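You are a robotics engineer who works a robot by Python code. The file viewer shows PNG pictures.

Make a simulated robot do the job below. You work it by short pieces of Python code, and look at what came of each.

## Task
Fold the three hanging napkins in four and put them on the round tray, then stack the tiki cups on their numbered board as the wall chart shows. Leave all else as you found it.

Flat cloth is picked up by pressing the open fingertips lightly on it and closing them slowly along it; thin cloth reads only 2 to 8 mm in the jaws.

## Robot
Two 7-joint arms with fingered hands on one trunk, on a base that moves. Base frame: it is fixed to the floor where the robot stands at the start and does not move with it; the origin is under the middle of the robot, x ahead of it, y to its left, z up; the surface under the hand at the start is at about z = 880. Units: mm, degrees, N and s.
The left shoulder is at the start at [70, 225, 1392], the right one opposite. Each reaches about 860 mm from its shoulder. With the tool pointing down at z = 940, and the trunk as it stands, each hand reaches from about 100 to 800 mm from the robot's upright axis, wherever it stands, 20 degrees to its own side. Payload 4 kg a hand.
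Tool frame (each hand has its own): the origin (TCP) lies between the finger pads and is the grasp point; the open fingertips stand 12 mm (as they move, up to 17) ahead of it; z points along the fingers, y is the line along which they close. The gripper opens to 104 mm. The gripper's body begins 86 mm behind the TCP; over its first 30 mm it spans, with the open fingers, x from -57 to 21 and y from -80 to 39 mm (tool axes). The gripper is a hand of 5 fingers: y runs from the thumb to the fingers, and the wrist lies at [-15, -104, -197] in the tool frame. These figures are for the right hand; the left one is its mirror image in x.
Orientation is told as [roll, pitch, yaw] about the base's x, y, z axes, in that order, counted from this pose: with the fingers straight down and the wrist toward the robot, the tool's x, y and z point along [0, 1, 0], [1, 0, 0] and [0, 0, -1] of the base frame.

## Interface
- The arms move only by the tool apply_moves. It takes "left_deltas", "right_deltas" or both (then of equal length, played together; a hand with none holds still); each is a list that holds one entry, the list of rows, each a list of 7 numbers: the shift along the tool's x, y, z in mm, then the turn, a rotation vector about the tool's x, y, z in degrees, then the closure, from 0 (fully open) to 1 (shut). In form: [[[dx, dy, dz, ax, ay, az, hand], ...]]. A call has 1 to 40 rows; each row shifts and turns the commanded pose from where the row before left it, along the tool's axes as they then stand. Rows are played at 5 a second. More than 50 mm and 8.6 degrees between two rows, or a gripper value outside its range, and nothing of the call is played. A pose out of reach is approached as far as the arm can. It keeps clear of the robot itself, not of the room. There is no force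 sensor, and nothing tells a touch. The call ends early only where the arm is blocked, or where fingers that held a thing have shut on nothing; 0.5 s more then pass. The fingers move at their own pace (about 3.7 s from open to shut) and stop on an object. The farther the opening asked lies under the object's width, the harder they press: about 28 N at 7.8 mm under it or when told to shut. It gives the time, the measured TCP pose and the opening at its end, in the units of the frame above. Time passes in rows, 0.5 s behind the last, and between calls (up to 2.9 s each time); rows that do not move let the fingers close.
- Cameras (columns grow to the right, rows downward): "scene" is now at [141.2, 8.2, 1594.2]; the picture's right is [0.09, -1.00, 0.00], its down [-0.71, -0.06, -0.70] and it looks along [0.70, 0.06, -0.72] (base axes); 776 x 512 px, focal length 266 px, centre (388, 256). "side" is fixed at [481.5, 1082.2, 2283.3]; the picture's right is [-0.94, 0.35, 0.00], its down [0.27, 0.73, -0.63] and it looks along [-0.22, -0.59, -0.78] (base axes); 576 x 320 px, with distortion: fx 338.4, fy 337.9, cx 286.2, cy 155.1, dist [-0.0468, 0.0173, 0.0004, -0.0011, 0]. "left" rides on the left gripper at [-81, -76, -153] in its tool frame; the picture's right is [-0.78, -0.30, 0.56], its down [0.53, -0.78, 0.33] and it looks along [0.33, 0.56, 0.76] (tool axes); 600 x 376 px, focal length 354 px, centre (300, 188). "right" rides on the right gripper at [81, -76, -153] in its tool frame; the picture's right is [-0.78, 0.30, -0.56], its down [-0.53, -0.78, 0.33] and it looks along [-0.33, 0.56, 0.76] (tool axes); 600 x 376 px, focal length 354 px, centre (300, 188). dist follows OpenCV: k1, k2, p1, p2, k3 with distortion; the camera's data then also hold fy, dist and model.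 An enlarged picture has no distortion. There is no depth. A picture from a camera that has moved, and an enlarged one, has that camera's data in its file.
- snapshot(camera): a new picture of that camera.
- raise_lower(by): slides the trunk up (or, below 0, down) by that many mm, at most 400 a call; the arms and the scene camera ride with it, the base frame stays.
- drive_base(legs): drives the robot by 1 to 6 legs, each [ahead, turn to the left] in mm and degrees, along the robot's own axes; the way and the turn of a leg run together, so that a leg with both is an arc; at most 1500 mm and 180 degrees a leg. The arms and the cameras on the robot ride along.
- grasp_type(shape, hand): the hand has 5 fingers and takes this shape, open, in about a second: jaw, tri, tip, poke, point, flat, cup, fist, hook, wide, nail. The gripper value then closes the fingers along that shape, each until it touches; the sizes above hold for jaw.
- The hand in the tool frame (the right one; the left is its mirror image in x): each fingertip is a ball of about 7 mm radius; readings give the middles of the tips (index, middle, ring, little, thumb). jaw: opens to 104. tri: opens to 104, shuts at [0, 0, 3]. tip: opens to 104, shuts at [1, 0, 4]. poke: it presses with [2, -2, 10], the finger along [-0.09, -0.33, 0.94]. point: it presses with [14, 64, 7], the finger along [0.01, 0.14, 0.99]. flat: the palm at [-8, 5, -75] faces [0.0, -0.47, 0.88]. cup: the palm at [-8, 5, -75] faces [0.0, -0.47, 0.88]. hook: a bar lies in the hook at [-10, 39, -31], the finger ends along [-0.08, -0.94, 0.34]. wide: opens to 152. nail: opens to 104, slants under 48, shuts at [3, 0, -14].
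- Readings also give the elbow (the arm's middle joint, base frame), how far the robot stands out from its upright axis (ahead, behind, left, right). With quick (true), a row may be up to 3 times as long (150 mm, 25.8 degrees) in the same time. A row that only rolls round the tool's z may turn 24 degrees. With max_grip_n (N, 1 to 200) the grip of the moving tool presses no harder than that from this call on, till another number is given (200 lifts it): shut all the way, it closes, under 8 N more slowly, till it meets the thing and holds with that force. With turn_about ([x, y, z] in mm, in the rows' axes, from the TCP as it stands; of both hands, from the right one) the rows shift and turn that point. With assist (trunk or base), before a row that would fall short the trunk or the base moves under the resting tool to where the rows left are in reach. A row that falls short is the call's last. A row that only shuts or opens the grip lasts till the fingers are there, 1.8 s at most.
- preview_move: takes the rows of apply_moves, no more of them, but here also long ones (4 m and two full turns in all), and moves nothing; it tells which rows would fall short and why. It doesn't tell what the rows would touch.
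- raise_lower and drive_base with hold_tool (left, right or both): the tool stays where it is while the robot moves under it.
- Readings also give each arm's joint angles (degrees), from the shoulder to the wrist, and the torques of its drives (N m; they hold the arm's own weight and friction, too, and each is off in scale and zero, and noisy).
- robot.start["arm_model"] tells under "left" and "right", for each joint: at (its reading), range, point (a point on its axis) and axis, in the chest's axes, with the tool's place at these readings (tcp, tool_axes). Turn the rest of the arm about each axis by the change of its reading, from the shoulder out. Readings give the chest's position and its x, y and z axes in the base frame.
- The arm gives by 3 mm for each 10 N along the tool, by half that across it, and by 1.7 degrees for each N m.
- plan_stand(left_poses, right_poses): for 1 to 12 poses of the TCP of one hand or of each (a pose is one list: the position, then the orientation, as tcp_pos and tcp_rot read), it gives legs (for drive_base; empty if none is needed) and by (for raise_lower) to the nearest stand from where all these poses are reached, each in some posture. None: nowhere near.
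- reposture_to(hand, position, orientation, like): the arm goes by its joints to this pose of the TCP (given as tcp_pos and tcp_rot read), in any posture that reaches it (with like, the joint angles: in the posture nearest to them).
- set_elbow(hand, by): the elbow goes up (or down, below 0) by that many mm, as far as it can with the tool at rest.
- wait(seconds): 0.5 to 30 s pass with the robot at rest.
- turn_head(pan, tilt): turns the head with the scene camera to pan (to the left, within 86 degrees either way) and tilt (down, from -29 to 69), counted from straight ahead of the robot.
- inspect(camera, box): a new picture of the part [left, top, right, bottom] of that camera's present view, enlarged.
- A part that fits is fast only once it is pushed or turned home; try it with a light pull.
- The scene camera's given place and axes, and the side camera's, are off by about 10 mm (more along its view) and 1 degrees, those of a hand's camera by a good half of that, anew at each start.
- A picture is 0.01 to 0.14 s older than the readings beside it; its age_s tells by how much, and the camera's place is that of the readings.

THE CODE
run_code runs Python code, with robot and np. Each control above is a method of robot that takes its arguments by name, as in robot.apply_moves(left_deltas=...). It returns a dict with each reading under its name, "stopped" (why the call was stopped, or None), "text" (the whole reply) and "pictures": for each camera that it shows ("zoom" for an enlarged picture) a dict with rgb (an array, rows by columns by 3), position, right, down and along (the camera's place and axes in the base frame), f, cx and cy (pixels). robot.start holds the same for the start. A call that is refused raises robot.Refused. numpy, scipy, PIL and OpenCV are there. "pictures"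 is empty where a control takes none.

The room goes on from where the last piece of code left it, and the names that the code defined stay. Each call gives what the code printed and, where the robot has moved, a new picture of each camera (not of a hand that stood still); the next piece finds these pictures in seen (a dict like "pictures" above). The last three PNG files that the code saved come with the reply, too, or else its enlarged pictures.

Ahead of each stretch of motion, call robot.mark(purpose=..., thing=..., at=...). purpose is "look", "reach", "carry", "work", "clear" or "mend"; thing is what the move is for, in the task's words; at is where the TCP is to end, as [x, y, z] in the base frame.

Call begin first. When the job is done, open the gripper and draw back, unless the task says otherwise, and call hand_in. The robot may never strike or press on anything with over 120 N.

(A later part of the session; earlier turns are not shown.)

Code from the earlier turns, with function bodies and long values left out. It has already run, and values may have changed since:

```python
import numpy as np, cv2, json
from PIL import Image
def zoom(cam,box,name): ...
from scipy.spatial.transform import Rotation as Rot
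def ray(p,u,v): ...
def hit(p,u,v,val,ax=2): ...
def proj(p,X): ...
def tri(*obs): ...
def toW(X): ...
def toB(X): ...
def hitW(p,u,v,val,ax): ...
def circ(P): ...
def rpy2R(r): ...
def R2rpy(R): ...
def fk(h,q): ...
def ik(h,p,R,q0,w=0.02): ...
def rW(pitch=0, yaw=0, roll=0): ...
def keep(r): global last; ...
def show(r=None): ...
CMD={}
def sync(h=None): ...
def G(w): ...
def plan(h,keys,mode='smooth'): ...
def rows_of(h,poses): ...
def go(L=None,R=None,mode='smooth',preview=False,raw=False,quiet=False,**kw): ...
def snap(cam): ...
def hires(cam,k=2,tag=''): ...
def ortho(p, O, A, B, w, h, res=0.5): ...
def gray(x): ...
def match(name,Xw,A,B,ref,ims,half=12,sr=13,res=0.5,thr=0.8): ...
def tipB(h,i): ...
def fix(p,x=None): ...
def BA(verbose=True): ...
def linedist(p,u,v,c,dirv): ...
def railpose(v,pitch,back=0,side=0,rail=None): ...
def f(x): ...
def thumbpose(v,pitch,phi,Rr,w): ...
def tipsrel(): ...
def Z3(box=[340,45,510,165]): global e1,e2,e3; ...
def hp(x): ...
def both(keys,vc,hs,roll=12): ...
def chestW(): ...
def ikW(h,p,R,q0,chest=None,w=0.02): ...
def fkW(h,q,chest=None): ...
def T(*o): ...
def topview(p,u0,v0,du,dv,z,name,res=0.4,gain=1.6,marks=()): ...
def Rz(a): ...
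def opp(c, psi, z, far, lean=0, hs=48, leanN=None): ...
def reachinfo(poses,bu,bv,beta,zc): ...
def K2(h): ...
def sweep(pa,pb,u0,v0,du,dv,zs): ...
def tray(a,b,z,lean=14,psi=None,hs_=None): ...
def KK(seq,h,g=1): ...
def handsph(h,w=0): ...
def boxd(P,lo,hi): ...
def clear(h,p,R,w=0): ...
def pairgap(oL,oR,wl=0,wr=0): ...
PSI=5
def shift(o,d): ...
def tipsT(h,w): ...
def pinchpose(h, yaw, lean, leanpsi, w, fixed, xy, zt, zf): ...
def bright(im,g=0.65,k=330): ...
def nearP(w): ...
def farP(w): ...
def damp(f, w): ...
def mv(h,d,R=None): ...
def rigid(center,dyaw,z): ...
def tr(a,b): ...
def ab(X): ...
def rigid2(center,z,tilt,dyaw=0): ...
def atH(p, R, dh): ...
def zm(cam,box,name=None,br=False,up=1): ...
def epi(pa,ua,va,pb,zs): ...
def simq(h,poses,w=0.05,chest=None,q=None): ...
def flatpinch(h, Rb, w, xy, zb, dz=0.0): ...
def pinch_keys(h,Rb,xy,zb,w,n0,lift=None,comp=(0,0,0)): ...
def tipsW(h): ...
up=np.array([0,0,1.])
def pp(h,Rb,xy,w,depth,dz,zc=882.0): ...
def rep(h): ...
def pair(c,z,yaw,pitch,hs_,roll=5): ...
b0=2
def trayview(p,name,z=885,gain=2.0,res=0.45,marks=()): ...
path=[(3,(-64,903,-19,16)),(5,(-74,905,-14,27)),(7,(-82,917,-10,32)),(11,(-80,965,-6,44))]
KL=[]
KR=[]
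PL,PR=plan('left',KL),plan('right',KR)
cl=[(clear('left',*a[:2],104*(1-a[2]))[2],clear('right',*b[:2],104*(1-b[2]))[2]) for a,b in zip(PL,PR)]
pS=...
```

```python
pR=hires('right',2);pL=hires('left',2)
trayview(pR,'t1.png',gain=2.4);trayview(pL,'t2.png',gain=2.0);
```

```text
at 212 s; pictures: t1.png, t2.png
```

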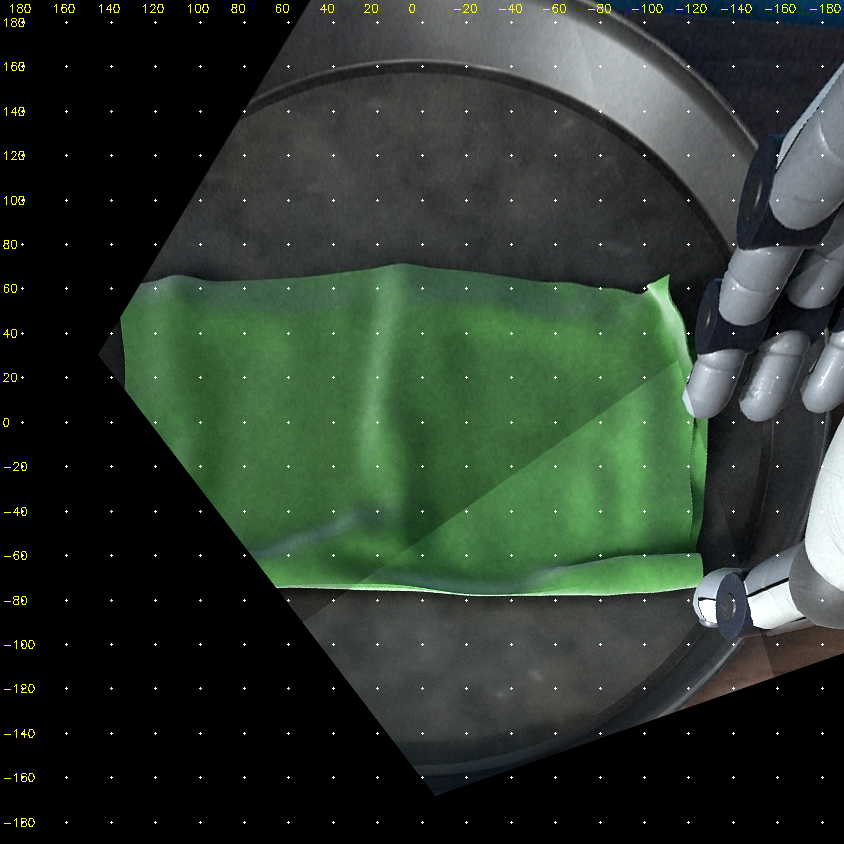

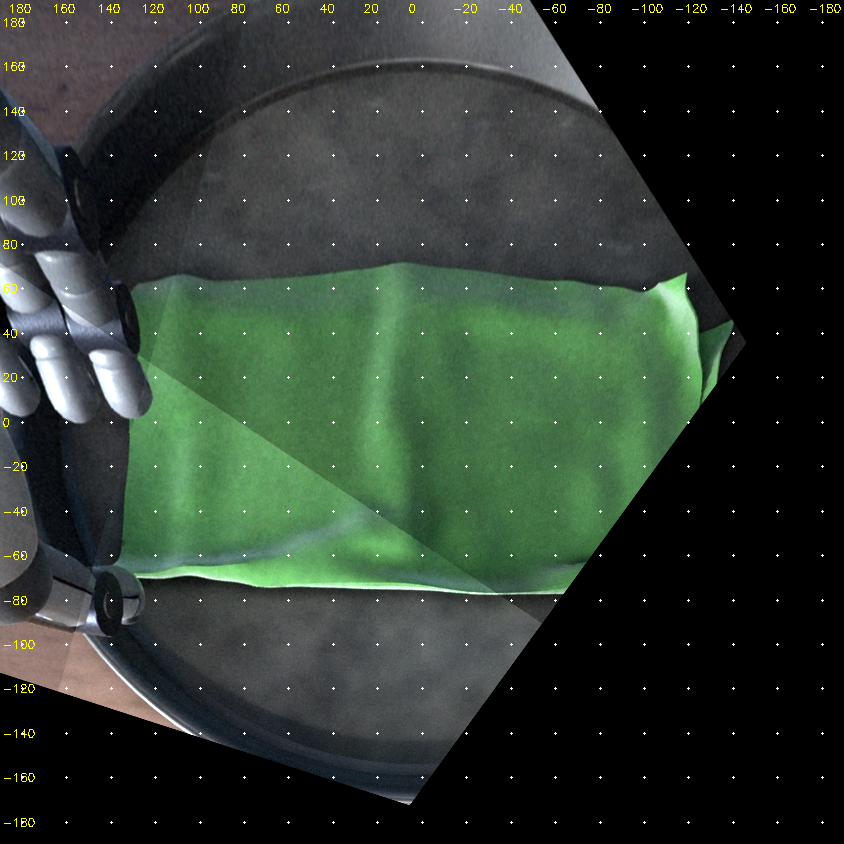

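```python
def oppR(h,lean=14,psi=None):
    psi=PSI if psi is None else psi
    return Rz(psi)@Rot.from_euler('y',-lean,degrees=True).as_matrix()@rW(0,90 if h=='right' else -90,0)
A2={'left':-57,'right':32};B2={'left':4,'right':4.5};w=48;zc2=885.7
o0={h:pp(h,oppR(h),tr(A2[h],B2[h]),w,4,0.3,zc2) for h in A2}
o1={h:pp(h,oppR(h),tr(A2[h],B2[h]),26,4,2.0,zc2) for h in A2}
print({h:(o0[h][0].round(1),R2rpy(o0[h][1])) for h in o0},pairgap(o0['left'],o0['right'],w,w),pairgap(o1['left'],o1['right'],10,10),[clear(h,*o0[h],w) for h in o0])
def slerp(Ra,Rb,t): return Rot.from_rotvec(t*Rot.from_matrix(Rb@Ra.T).as_rotvec()).as_matrix()@Ra
K={}
for h in A2:
    s=1 if h=='left' else -1
    mid=tr(-72 if h=='left' else -10,4+s*70)+[0,0,968]
    K[h]=[(7,mid,slerp(CMD[h]['R'],o0[h][1],0.52),G(w)),(14,o0[h][0]+32*up+Rz(PSI)@[0,s*6,0],o0[h][1],G(w)),(17,o0[h][0]+6*up,o0[h][1],G(w)),(19,o0[h][0],o0[h][1],G(w))]
PL,PR=plan('left',K['left']),plan('right',K['right'])
print([(pairgap(a[:2],b[:2],w,w),min(clear('right',*b[:2],w))) for a,b in zip(PL,PR)])
print(simq('left',PL[::3]));print(simq('right',PR[::3]))
go(L=K['left'],R=K['right'],preview=True);
```

```text
{'left': (array([597. , 257.7, 892.8]), array([ 14. ,  -2.4, -85.6])), 'right': (array([685.6, 266.4, 892.8]), array([-14. ,  -2.4,  95.6]))} 5 8 [(174, 219, 65), (81, 136, 81)]
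[(-5, 51), (5, 54), (20, 59), (39, 64), (59, 69), (78, 74), (66, 79), (51, 79), (26, 78), (10, 79), (10, 79), (4, 80), (4, 78), (8, 77), (6, 77), (5, 79), (5, 81), (5, 81), (5, 81)]
[[  76.   33. -102.   93.   43.  -36.   55.    0.]
 [  84.   30. -114.   89.   64.  -20.   26.    0.]
 [  74.   29.  -96.   82.   96.  -31.  -33.    0.]
 [  69.   22.  -88.   71.  107.  -45.  -68.    0.]
 [  67.   13.  -86.   59.  111.  -55.  -89.    0.]
 [  64.   10.  -86.   54.  111.  -55.  -94.    0.]
 [  63.    9.  -86.   52.  111.  -55.  -96.    0.]]
[[ 22.  25. -45. 117.  -5. -95.  69.   0.]
 [ 27.  32. -46. 113.   6. -79.  54.   0.]
 [ 35.  36. -49. 105.  22. -64.  32.   0.]
 [ 43.  35. -55.  93.  42. -52.   1.   0.]
 [ 48.  28. -57.  77.  60. -49. -31.   0.]
 [ 48.  25. -58.  71.  61. -46. -36.   0.]
 [ 47.  24. -58.  69.  61. -45. -38.   0.]]
rows 19 {'left': (np.float64(13.9), np.float64(8.3)), 'right': (np.float64(15.2), np.float64(8.3))}
every row is in reach
left fingertips at the last pose, as now bent (base frame): [[624.0, 127.0, 889.0], [641.0, 125.0, 893.0], [655.0, 123.0, 901.0], [667.0, 122.0, 916.0], [635.0, 185.0, 889.0]]
right fingertips at the last pose, as now bent (base frame): [[717.0, 178.0, 889.0], [734.0, 177.0, 893.0], [749.0, 177.0, 901.0], [761.0, 176.0, 916.0], [719.0, 119.0, 889.0]]
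at 212 s; pictures: scene, side
```

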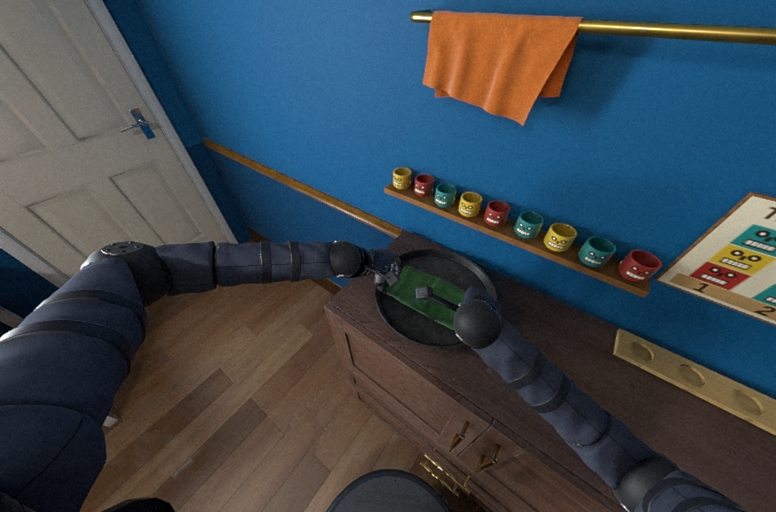

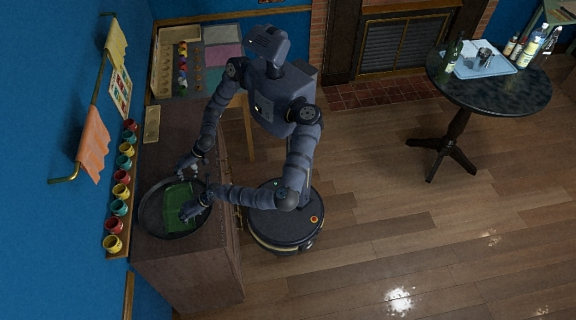

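```python
A2={'left':-58,'right':34}
o0={h:pp(h,oppR(h),tr(A2[h],B2[h]),w,4,0.3,zc2) for h in A2}
K={}
for h in A2:
    s=1 if h=='left' else -1
    mid=tr(-74 if h=='left' else -8,4+s*72)+[0,0,968]
    K[h]=[(7,mid,slerp(CMD[h]['R'],o0[h][1],0.52),G(w)),(14,o0[h][0]+32*up+Rz(PSI)@[-2*s,s*6,0],o0[h][1],G(w)),(17,o0[h][0]+6*up,o0[h][1],G(w)),(19,o0[h][0],o0[h][1],G(w))]
robot.mark(purpose='reach',thing='green napkin',at=toB(o0['left'][0]).tolist())
r=go(L=K['left'],R=K['right'],max_grip_n=15)
rep('left');rep('right')
pS=zm('scene',[350,245,520,360]);trayview(pS,'t1.png',marks=[CMD['left']['p'],CMD['right']['p']]);
```

```text
left err [-0.6 -0.6  4.4] [ 0.3 -0.4  0.1]
right err [-1.5  0.7  4.6] [-0.1  0.  -0.2]
t 216.0 stopped None
left W [595.5 257.  897.2] rpyW [ 14.4  -2.2 -85.5] w 47.8 q [ 66.  10. -92.  53. 116. -52. -96.] tips [[-5.8, 31.6, 4.3], [10.7, 30.8, 3.9], [1.3, -32.4, 3.0]]
right W [686.1 267.4 897.4] rpyW [-14.   -2.3  95.4] w 47.3 q [ 50.  26. -64.  69.  64. -42. -36.] tips [[6.8, 31.2, 3.3], [-11.0, 31.3, 4.1], [-1.6, -32.6, 3.1]]
chest W [  88.6    7.  1325.7] hdg 31.93
left w 47.8 ez 4.4 erot(tool) [ 0.2  0.4 -0.1] tips [[-5.8, 31.6, 4.3], [10.7, 30.8, 3.9], [27.0, 31.3, 0.0], [1.3, -32.4, 3.0]] zW [885.8 890.3 898.1 886.4]
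right w 47.3 ez 4.6 erot(tool) [0.2 0.  0.2] tips [[6.8, 31.2, 3.3], [-11.0, 31.3, 4.1], [-27.9, 30.8, 0.5], [-1.6, -32.6, 3.1]] zW [886.8 890.3 897.9 886.5]
at 216 s; pictures: scene, right, left, side, t1.png
```

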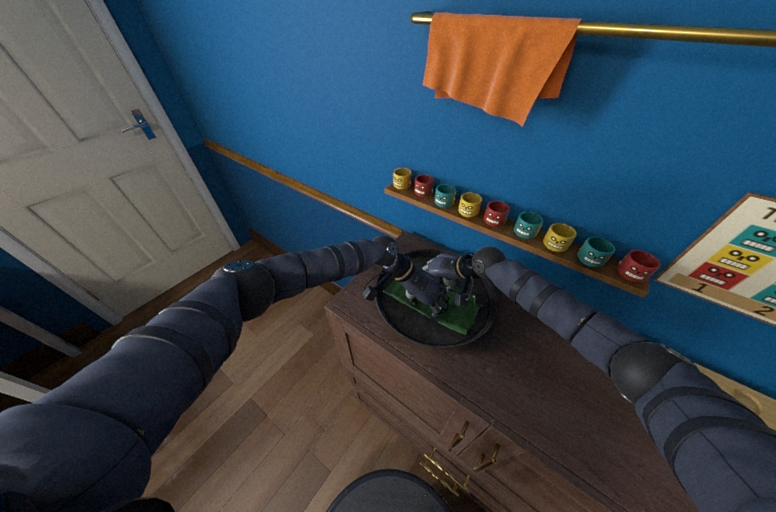

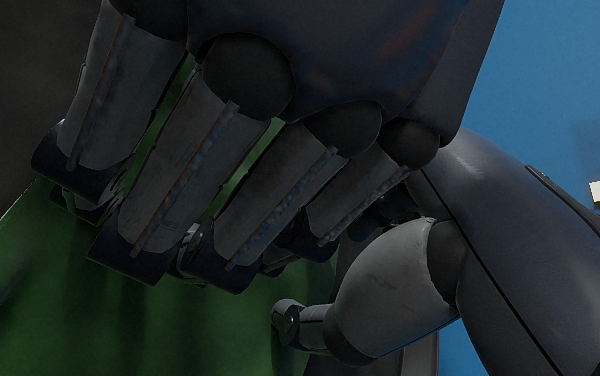

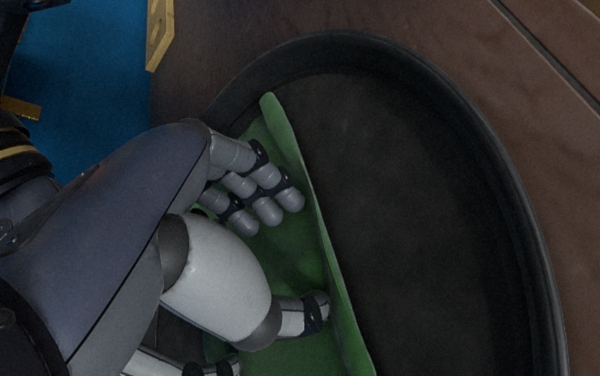

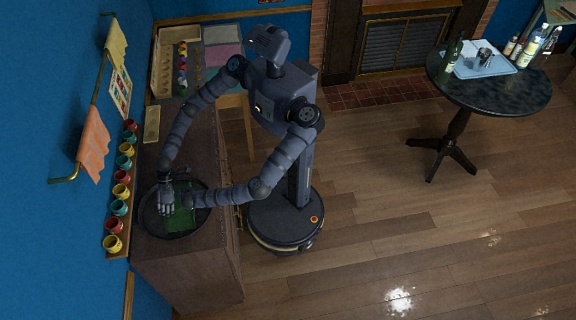

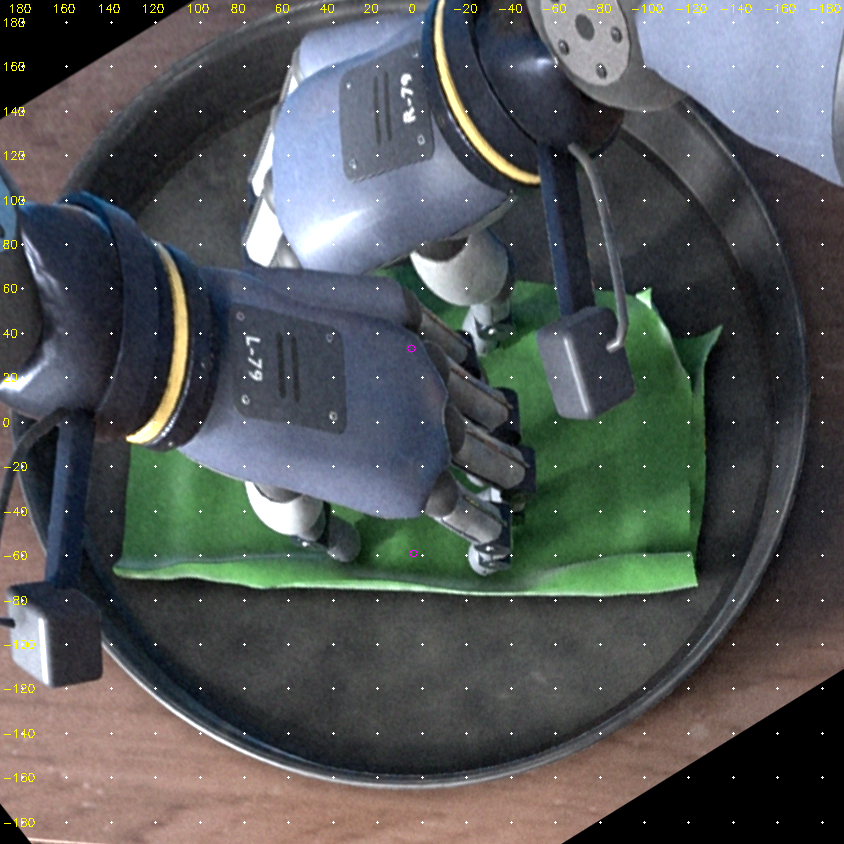

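```python
zc2=886.2
o1={h:pp(h,oppR(h),tr(A2[h],B2[h]),26,4.5,1.8,zc2) for h in A2}
robot.mark(purpose='work',thing='green napkin',at=toB(o1['left'][0]).tolist())
r=go(L=[(6,*o1['left'],G(26))],R=[(6,*o1['right'],G(26))],mode='lin',quiet=True)
rep('left');rep('right')
pS=zm('scene',[350,245,520,360]);trayview(pS,'t1.png',marks=[CMD['left']['p'],CMD['right']['p']])
zm('left',[160,140,430,350],'z2.png',br=True);pD=zm('side',[130,165,225,245],'z3.png',br=True,up=1.5)
```

```text
left w 24.2 ez 3.4 erot(tool) [-0.1  0.1 -0.1] tips [[-6.3, 18.1, 4.6], [11.7, 18.3, 2.9], [26.3, 13.7, -0.1], [-0.4, -11.5, 0.6]] zW [885.3 891.3 897.3 887.4]
right w 25.2 ez 4.9 erot(tool) [-0.2 -0.3  0.1] tips [[6.3, 20.1, 3.8], [-11.4, 20.2, 4.2], [-27.9, 19.8, 0.1], [-0.4, -18.2, 2.2]] zW [887.8 891.8 899.8 886.8]
at 218 s; pictures: scene, right, left, side, t1.png, z2.png, z3.png
```

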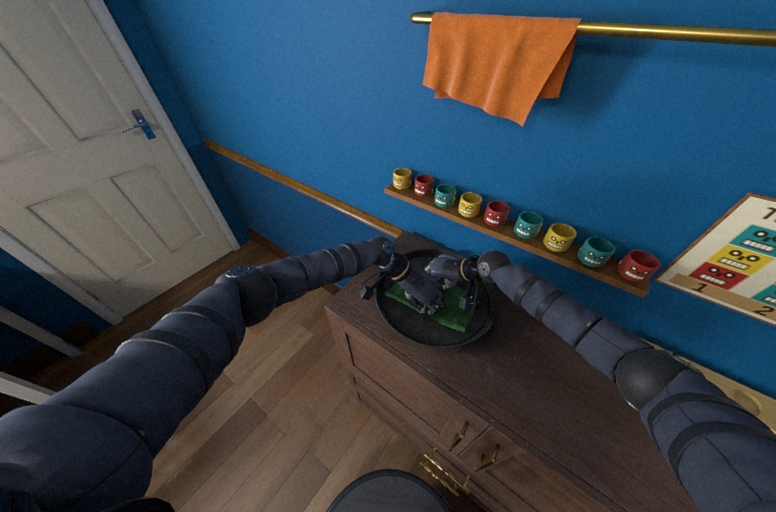

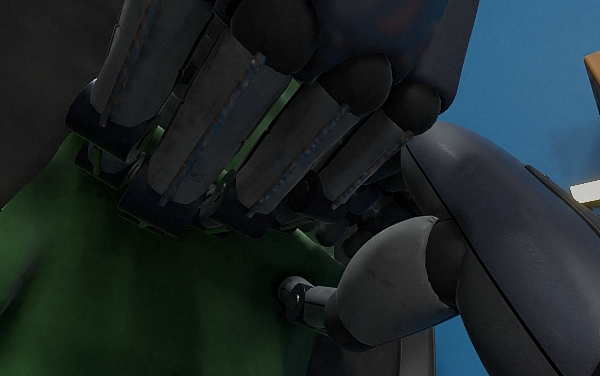

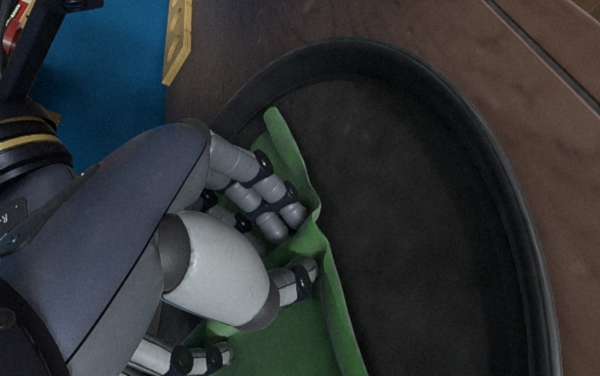

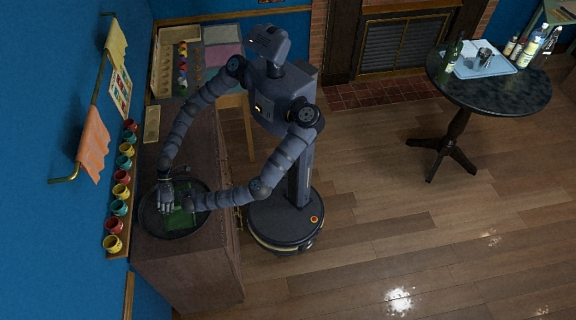

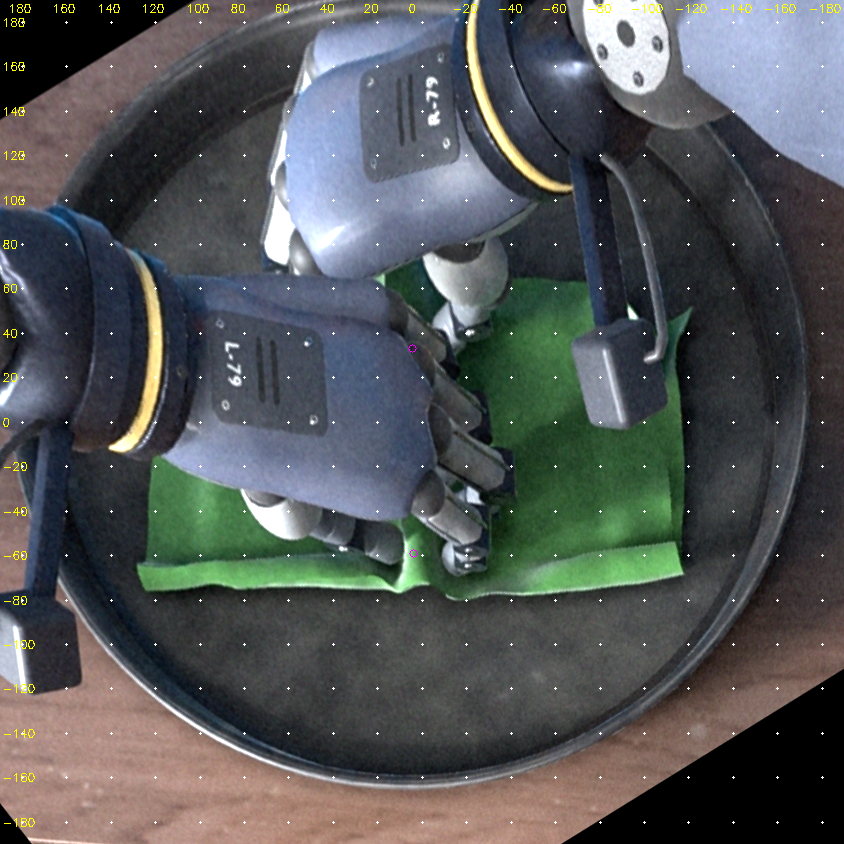

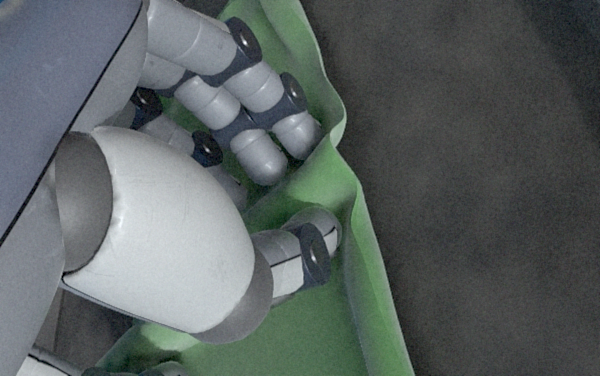

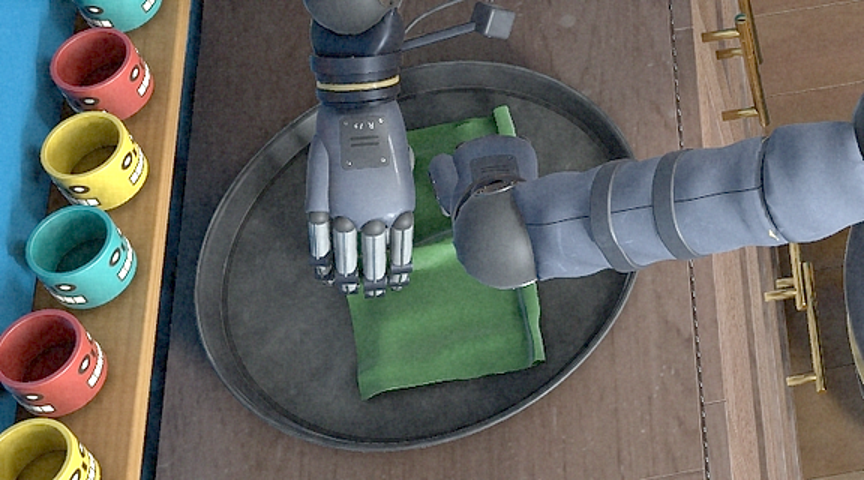

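```python
def tiltx(R,deg): return R@Rot.from_euler('x',-deg,degrees=True).as_matrix()   # thumb side lower
K={}
for h,dg in (('left',4),('right',2.5)):
    p=CMD[h]['p'];R1=tiltx(CMD[h]['R'],dg)
    K[h]=[(5,p,R1,1),(8,p+1*up,R1,1),(11,p+10*up,R1,1),(16,p+45*up,CMD[h]['R'],1)]
print(R2rpy(CMD['left']['R']),R2rpy(K['left'][0][2]),pairgap(K['left'][0][1:3],K['right'][0][1:3],5,5))
robot.mark(purpose='work',thing='green napkin',at=toB(K['left'][-1][1]).tolist())
r=go(L=K['left'],R=K['right'],mode='lin',quiet=True)
rep('left');rep('right')
pS=zm('scene',[350,245,520,360]);trayview(pS,'t1.png',marks=[CMD['left']['p'],CMD['right']['p']])
zm('left',[160,140,430,350],'z2.png',br=True);pD=zm('side',[130,165,225,245],'z3.png',br=True,up=1.5)
```

```text
[ 14.1  -6.1 -86.5] [ 14.2  -9.9 -87.5] 10
left w 6.0 ez 0.1 erot(tool) [-0.   0.3 -0.1] tips [[-6.7, 9.4, 4.0], [11.0, 10.1, 3.0], [27.3, 5.1, 1.2], [-0.2, -6.1, 0.8]] zW [926.5 931.9 937.1 929.5]
right w 0.8 ez 0.4 erot(tool) [-0.2 -0.2 -0.2] tips [[5.8, 7.9, 4.4], [-11.5, 6.8, 2.3], [-27.7, 2.1, -0.7], [0.2, -5.2, 1.3]] zW [926.5 932.6 939.  929.4]
at 222 s; pictures: scene, right, left, side, t1.png, z2.png, z3.png
```

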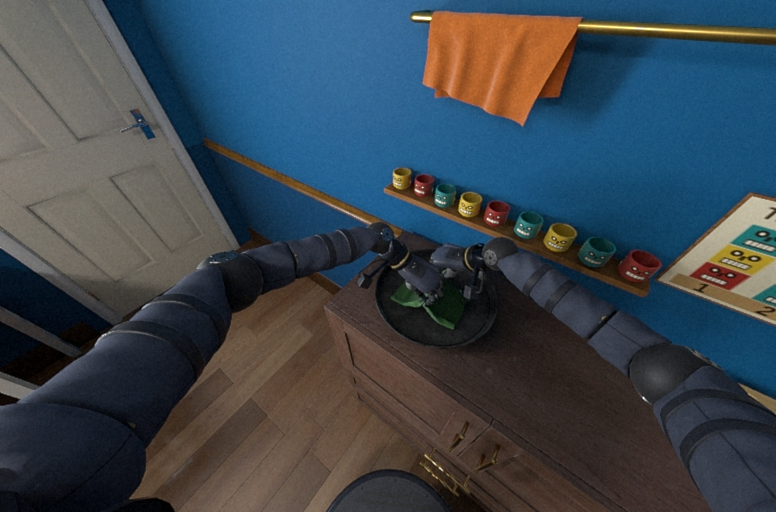

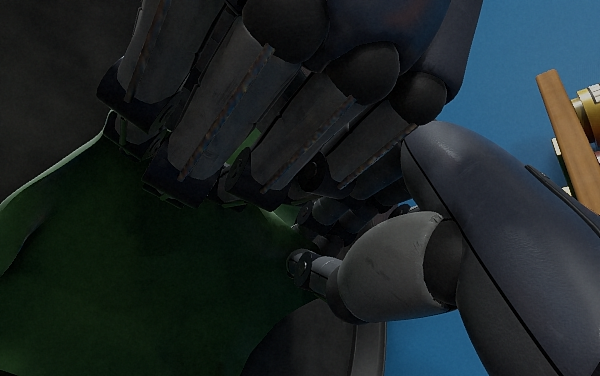

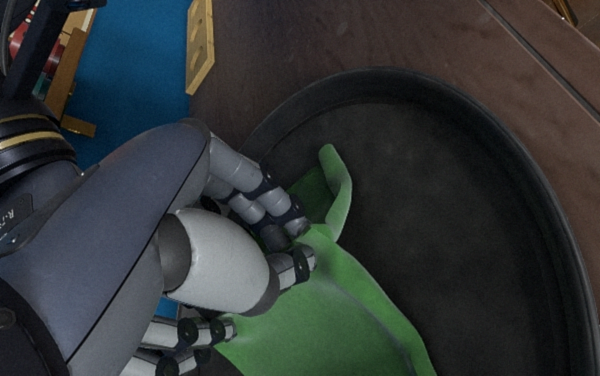

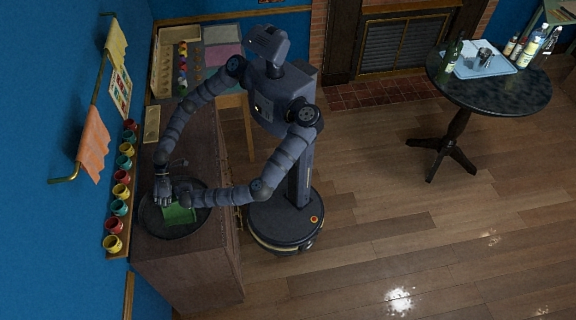

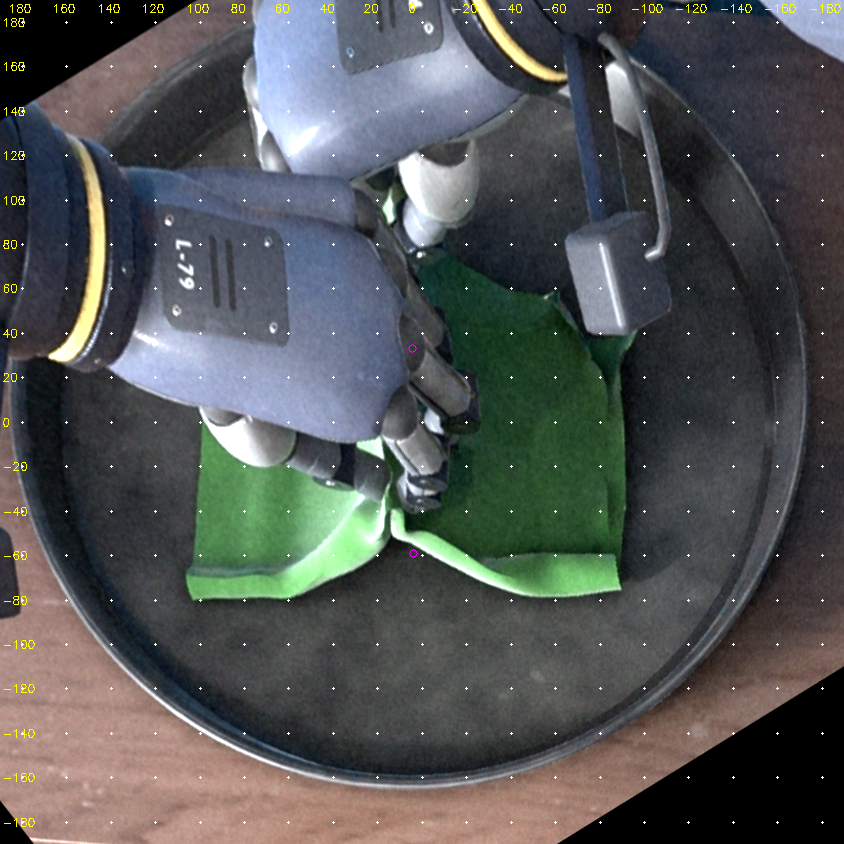

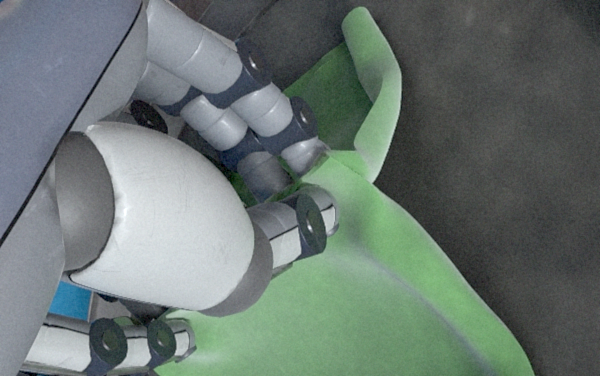

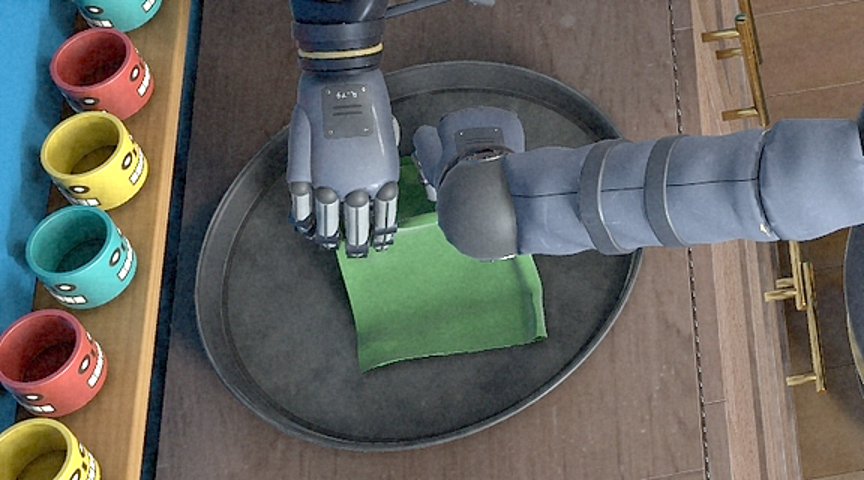

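```python
RH={h:CMD[h]['R'] for h in A2}
def opp2(a,b,z,hs_=46.5,R=None):
    R=R or RH
    return {'left':(tr(a-hs_,b)+[0,0,z],R['left']),'right':(tr(a+hs_,b)+[0,0,z],R['right'])}
print(ab(CMD['left']['p']),ab(CMD['right']['p']))
seq=[(6,opp2(-12,3,1000)),(10,opp2(-8,-4,1028))]
print([clear('right',*o['right']) for n,o in seq])
robot.mark(purpose='work',thing='green napkin',at=toB(seq[-1][1]['left'][0]).tolist())
r=go(L=KK(seq,'left'),R=KK(seq,'right'),quiet=True);rep('left');rep('right')
pS=zm('scene',[375,235,485,330],'z1.png',br=True)
pl=zm('left',[200,160,480,376],'z2.png',br=True);pD=zm('side',[135,160,205,220],'z3.png',br=True,up=1.5)
```

```text
[-58.9   4.  937.9] [ 33.1   4.5 937.9]
[(67, 130, 141), (58, 126, 159)]
left w 6.0 ez 0.0 erot(tool) [-0.   0.2 -0. ] tips [[-6.7, 9.4, 4.0], [11.0, 10.1, 3.0], [27.6, 4.0, 1.8], [-0.2, -6.1, 0.8]] zW [1016.5 1021.9 1026.5 1019.5]
right w 0.0 ez 0.5 erot(tool) [-0.2 -0.2 -0.2] tips [[7.7, 8.3, 5.4], [-11.2, 4.9, 3.0], [-28.2, 1.2, -0.1], [0.2, -5.2, 1.3]] zW [1015.3 1021.9 1028.7 1019.6]
at 225 s; pictures: scene, right, left, side, z1.png, z2.png, z3.png
```

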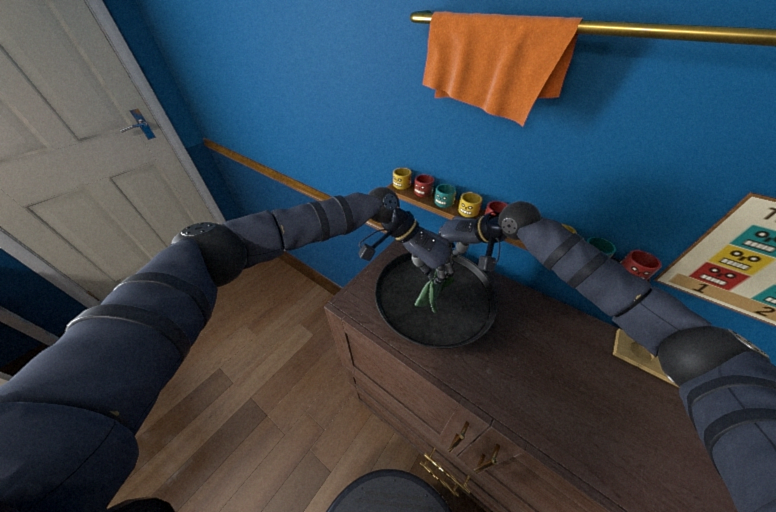

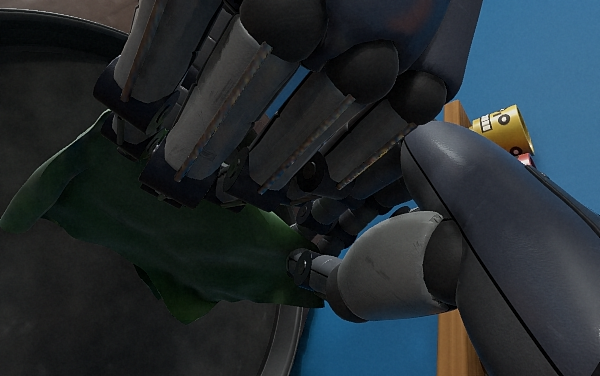

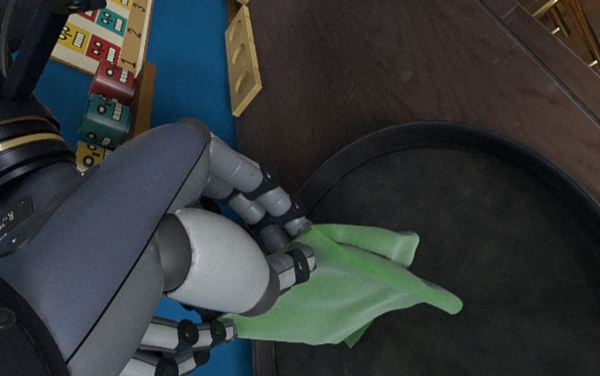

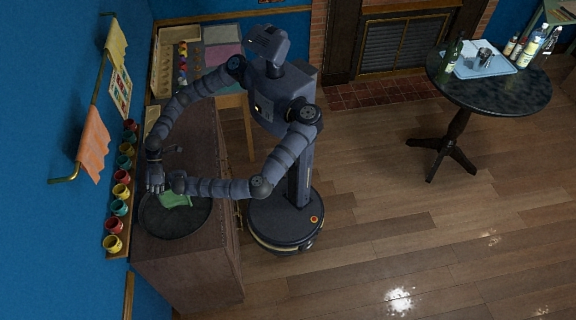

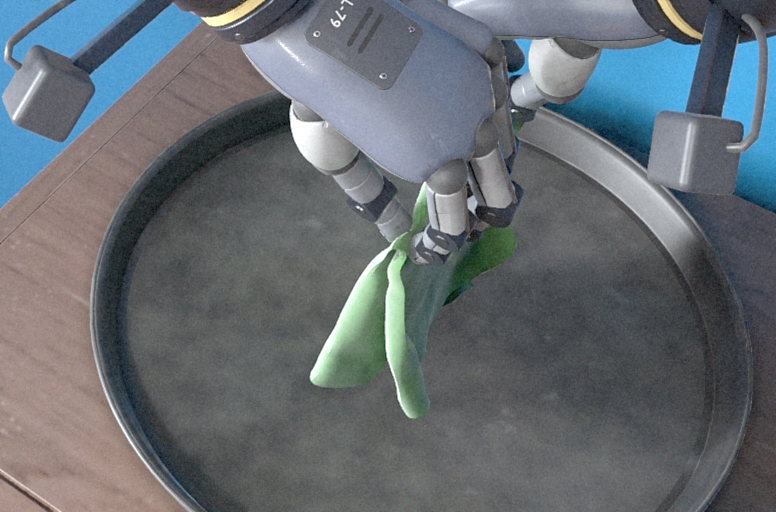

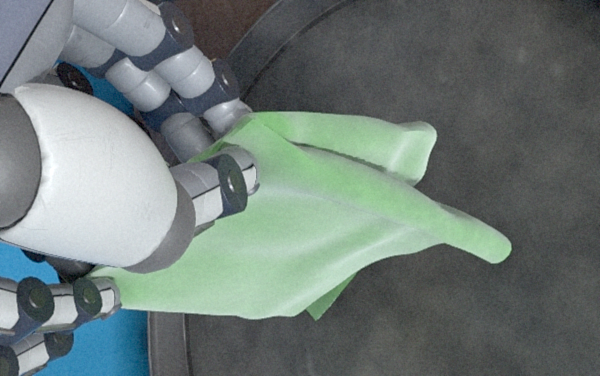

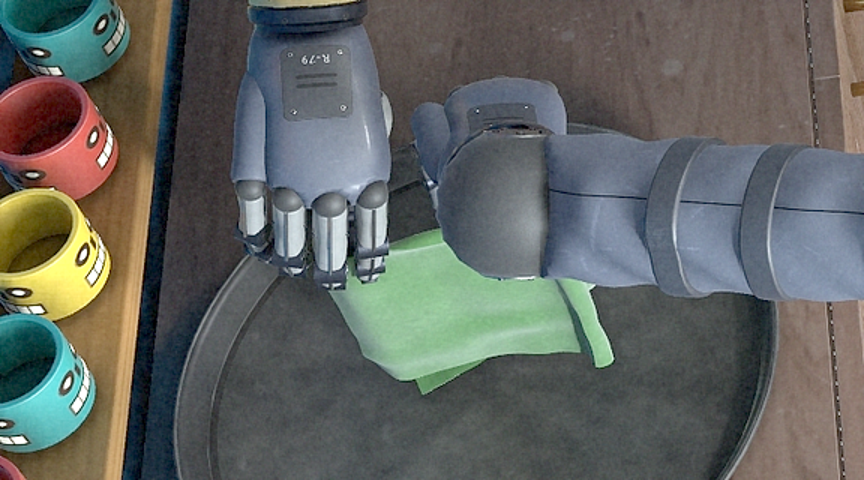

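```python
pr=zm('right',[0,130,340,350],'z1.png',br=True,up=1.4)
for nm,o in dict(inner=((pl,317,320),(pD,421/1.5,393/1.5)),Lfold=((pS,315,380),(pl,505,255)),Rfold=((pS,417,415),(pl,430,130))).items():
    X,e=T(*o);print(nm,ab(X),e)
print(ab(CMD['left']['p']),ab(CMD['right']['p']))
```

```text
inner [ 26.7  15.  910.1] [1.1, 1.1]
Lfold [-68.3  25.2 900.2] [0.7, 0.7]
Rfold [-69.9 -30.7 914.5] [0.1, 0.1]
[ -54.5   -4.  1028. ] [  38.5   -4.  1028. ]
at 225 s; pictures: z1.png
```

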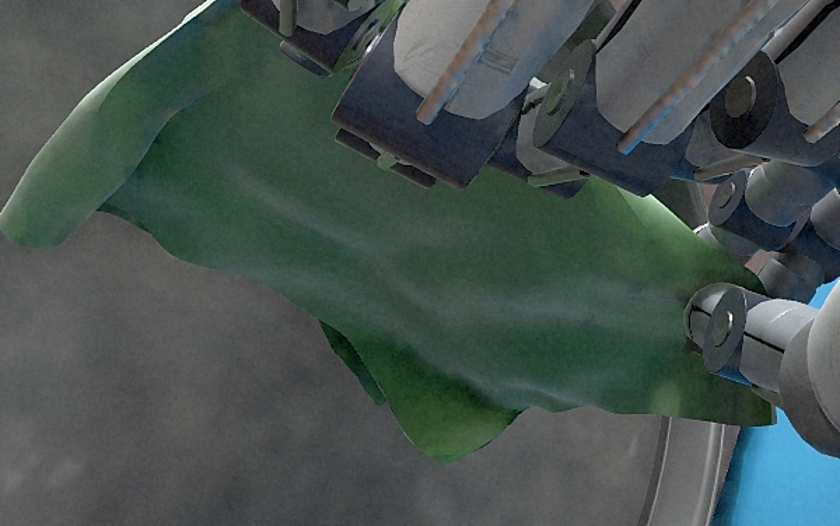

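```python
s2=zm('scene',[425,270,460,295],'z1.png',br=True)
l2=zm('left',[240,290,400,376],'z2.png',br=True,up=1.4)
d2=zm('side',[155,188,192,212],'z3.png',br=True,up=1.5)
print(ab(T((pr,445/1.4,460/1.4),(pS,515,240))[0]),T((pr,445/1.4,460/1.4),(pS,515,240))[1])
for q in [(470,285),(445,303)]:
    X,e=T((pr,382/1.4,405/1.4),(pS,*q));print(ab(X),e)
X=T((pl,317,320),(pD,421/1.5,393/1.5))[0]
print(proj(fix(pr),toB(X))*1.4,proj(fix(s2),toB(X)))
```

```text
[ 43.  -33.3 934.1] [0.7, 0.7]
[ 39.5 -15.7 888.3] [0.3, 0.3]
[ 65.2   2.5 830. ] [0.7, 0.7]
[433.3 287.7] [265.4 245.5]
at 225 s; pictures: z1.png, z2.png, z3.png
```

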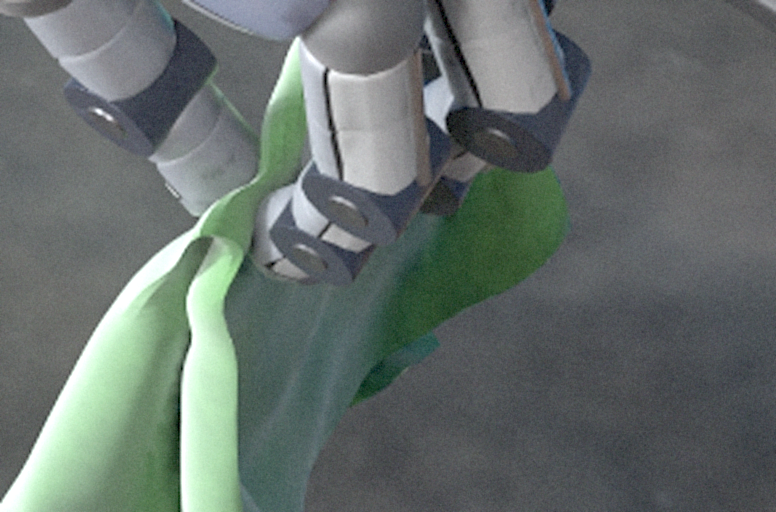

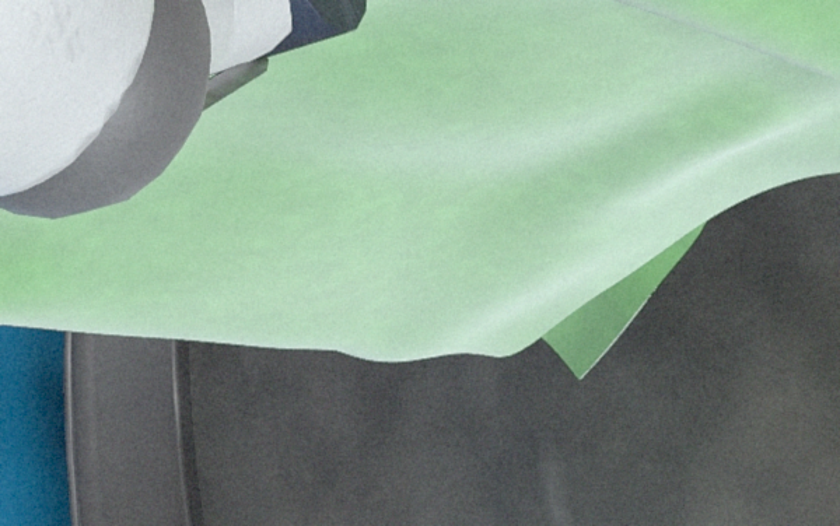

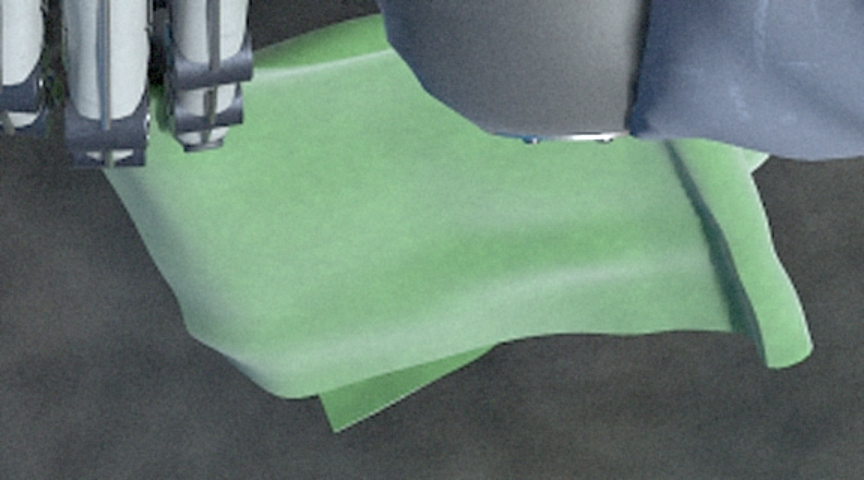

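```python
RL2=tiltx(RH['left'],10)
RR={'left':RL2,'right':RH['right']}
path=[(2,(6,1016)),(5,(34,988)),(8,(68,955)),(11,(104,924)),(14,(129,907))]
seq=[(n,opp2(-8,b,z,R={'left':slerp(RH['left'],RL2,min(1,n/8)),'right':RH['right']})) for n,(b,z) in path]
KL,KR=KK(seq,'left'),KK(seq,'right')
PL,PR=plan('left',KL),plan('right',KR)
print([(clear('left',*a[:2])[2],clear('right',*b[:2]),pairgap(a[:2],b[:2])) for a,b in zip(PL,PR)])
print(simq('right',PR[1::3]),simq('left',PL[1::3]))
go(L=KL,R=KR,preview=True);
```

```text
[(150, (58, 126, 155), 12), (145, (60, 126, 149), 11), (138, (62, 127, 142), 11), (127, (65, 128, 132), 11), (114, (67, 129, 121), 11), (100, (70, 130, 109), 11), (84, (73, 131, 96), 11), (69, (74, 132, 82), 11), (55, (75, 133, 68), 11), (39, (76, 134, 53), 11), (25, (77, 135, 40), 11), (13, (79, 136, 28), 11), (3, (81, 137, 17), 11), (-3, (82, 137, 11), 11)]
[[ 57.  32. -60.  81.  68. -51. -30.   0.]
 [ 57.  26. -61.  74.  67. -48. -32.   0.]
 [ 56.  19. -63.  65.  66. -44. -35.   0.]
 [ 57.  11. -63.  51.  68. -40. -42.   0.]
 [ 58.   4. -62.  40.  71. -38. -49.   0.]] [[  75.   15.  -87.   63.  122.  -59.  -90.    0.]
 [  70.   15.  -84.   55.  126.  -64. -101.    0.]
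 [  67.   12.  -81.   40.  129.  -72. -113.    0.]
 [  66.    4.  -80.   18.  130.  -81. -126.    0.]
 [  66.    2.  -80.    7.  131.  -83. -132.    9.]]
rows 14 {'left': (np.float64(16.6), np.float64(1.5)), 'right': (np.float64(16.6), np.float64(0.0))}
left hand would fall short: row 12, 13, 14 (row 12: the arm is stretched; short by 6.0 mm and 0.0 degrees; the last pose is in reach with the trunk moved by -50.0 mm; with assist the robot looks for a place from which the rows are in reach)
left fingertips at the last pose, as now bent (base frame): [[638.0, 270.0, 904.0], [655.0, 268.0, 910.0], [671.0, 272.0, 914.0], [682.0, 273.0, 930.0], [645.0, 285.0, 904.0]]
right fingertips at the last pose, as now bent (base frame): [[732.0, 281.0, 902.0], [749.0, 277.0, 908.0], [764.0, 271.0, 914.0], [776.0, 271.0, 930.0], [738.0, 267.0, 905.0]]
at 225 s; pictures: scene, side
```

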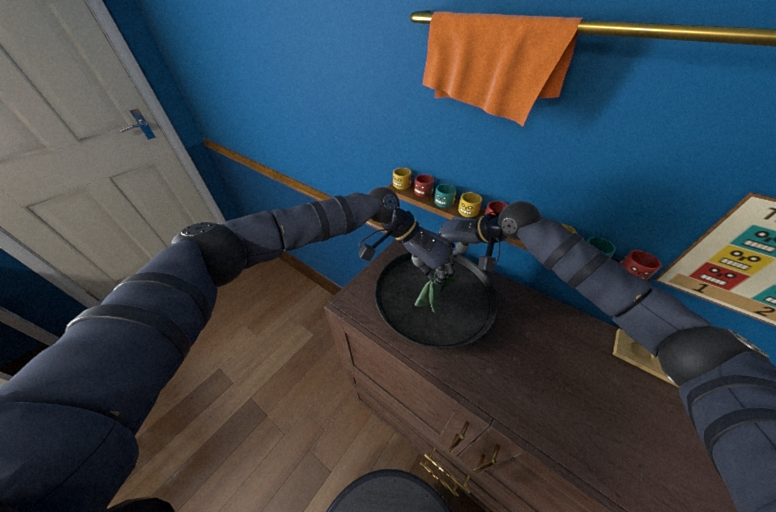

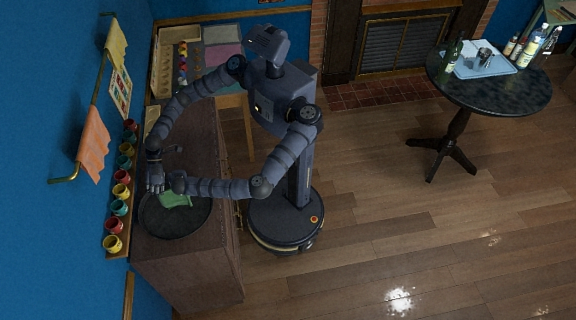

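```python
RL2=tiltx(RH['left'],-3)
seq=[(n,opp2(-8,b,z,R={'left':slerp(RH['left'],RL2,min(1,n/8)),'right':RH['right']})) for n,(b,z) in path]
KL,KR=KK(seq,'left'),KK(seq,'right')
PL,PR=plan('left',KL),plan('right',KR)
cl=[(clear('left',*a[:2])[2],clear('right',*b[:2])[2],pairgap(a[:2],b[:2])) for a,b in zip(PL,PR)];print(cl[-4:])
pv=go(L=KL,R=KR,preview=True)
if 'every row' in pv['text'] and min(min(c) for c in cl)>=3:
    robot.mark(purpose='carry',thing='green napkin',at=toB(KL[-1][1]).tolist())
    r=go(L=KL,R=KR)
    pS=zm('scene',[350,245,520,360]);trayview(pS,'t1.png',marks=[CMD['left']['p'],CMD['right']['p']])
    pl=zm('left',[160,100,460,350],'z2.png',br=True);pD=zm('side',[130,165,225,245],'z3.png',br=True,up=1.5)
```

```text
[(30, 40, 10), (18, 28, 10), (8, 17, 10), (2, 11, 10)]
rows 14 {'left': (np.float64(16.6), np.float64(0.5)), 'right': (np.float64(16.6), np.float64(0.0))}
every row is in reach
left fingertips at the last pose, as now bent (base frame): [[639.0, 270.0, 902.0], [655.0, 268.0, 907.0], [672.0, 272.0, 913.0], [682.0, 270.0, 929.0], [645.0, 285.0, 905.0]]
right fingertips at the last pose, as now bent (base frame): [[732.0, 281.0, 902.0], [749.0, 277.0, 908.0], [764.0, 271.0, 914.0], [776.0, 271.0, 930.0], [738.0, 267.0, 905.0]]
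at 225 s; pictures: scene, side
```

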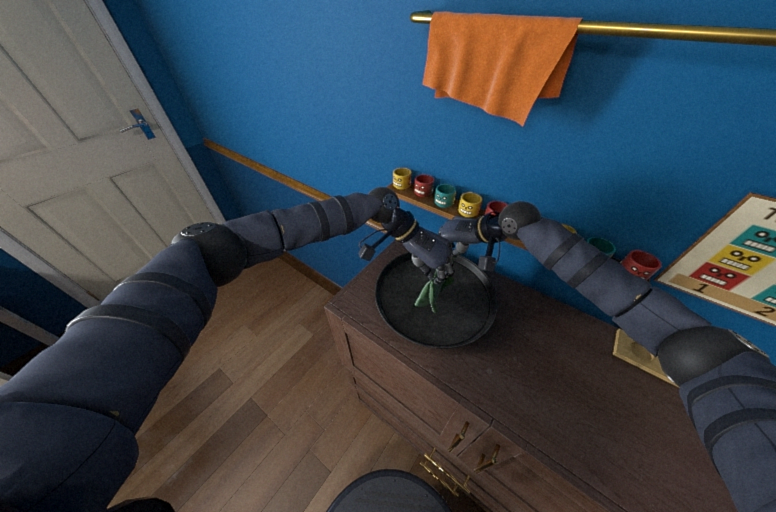

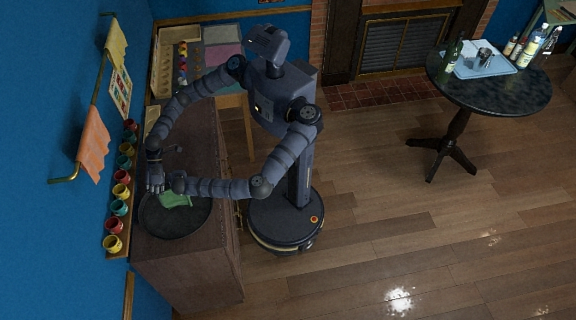

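```python
path=[(2,(4,1016)),(5,(31,988)),(8,(64,955)),(11,(99,925)),(14,(122,909))]
seq=[(n,opp2(-8+5*min(1,n/8),b,z,R={'left':slerp(RH['left'],RL2,min(1,n/8)),'right':RH['right']})) for n,(b,z) in path]
KL,KR=KK(seq,'left'),KK(seq,'right')
PL,PR=plan('left',KL),plan('right',KR)
cl=[(clear('left',*a[:2])[2],clear('right',*b[:2])[2],pairgap(a[:2],b[:2])) for a,b in zip(PL,PR)];print(cl[-4:])
if min(min(c) for c in cl)>=3:
    robot.mark(purpose='carry',thing='green napkin',at=toB(KL[-1][1]).tolist())
    r=go(L=KL,R=KR)
    pS=zm('scene',[350,245,520,360]);trayview(pS,'t1.png',marks=[CMD['left']['p'],CMD['right']['p']])
    pl=zm('left',[160,100,460,350],'z2.png',br=True);pD=zm('side',[130,165,225,245],'z3.png',br=True,up=1.5)
```

```text
[(35, 42, 10), (24, 31, 10), (15, 21, 10), (9, 16, 10)]
left err [-0.4 -0.1 -0.1] [-0.1  0.1  0.2]
right err [-0.5  0.5 -0.2] [ 0.1 -0.1 -0.1]
t 228.4 stopped None
left W [594.7 376.1 908.9] rpyW [ 13.9  -3.2 -85.6] w 4.4 q [  67.   11.  -85.   34.  121.  -68. -114.] tips [[-6.7, 9.4, 4.0], [11.2, 9.4, 2.7], [-1.1, -5.4, 1.6]]
right W [687.2 384.8 908.8] rpyW [-14.2  -6.2  96.4] w 0.0 q [ 57.   5. -61.  41.  70. -38. -49.] tips [[7.7, 8.3, 5.4], [-11.2, 4.9, 3.0], [0.2, -5.2, 1.3]]
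chest W [  90.7    8.  1326.1] hdg 31.93
at 228 s; pictures: scene, right, left, side, t1.png, z2.png, z3.png
```

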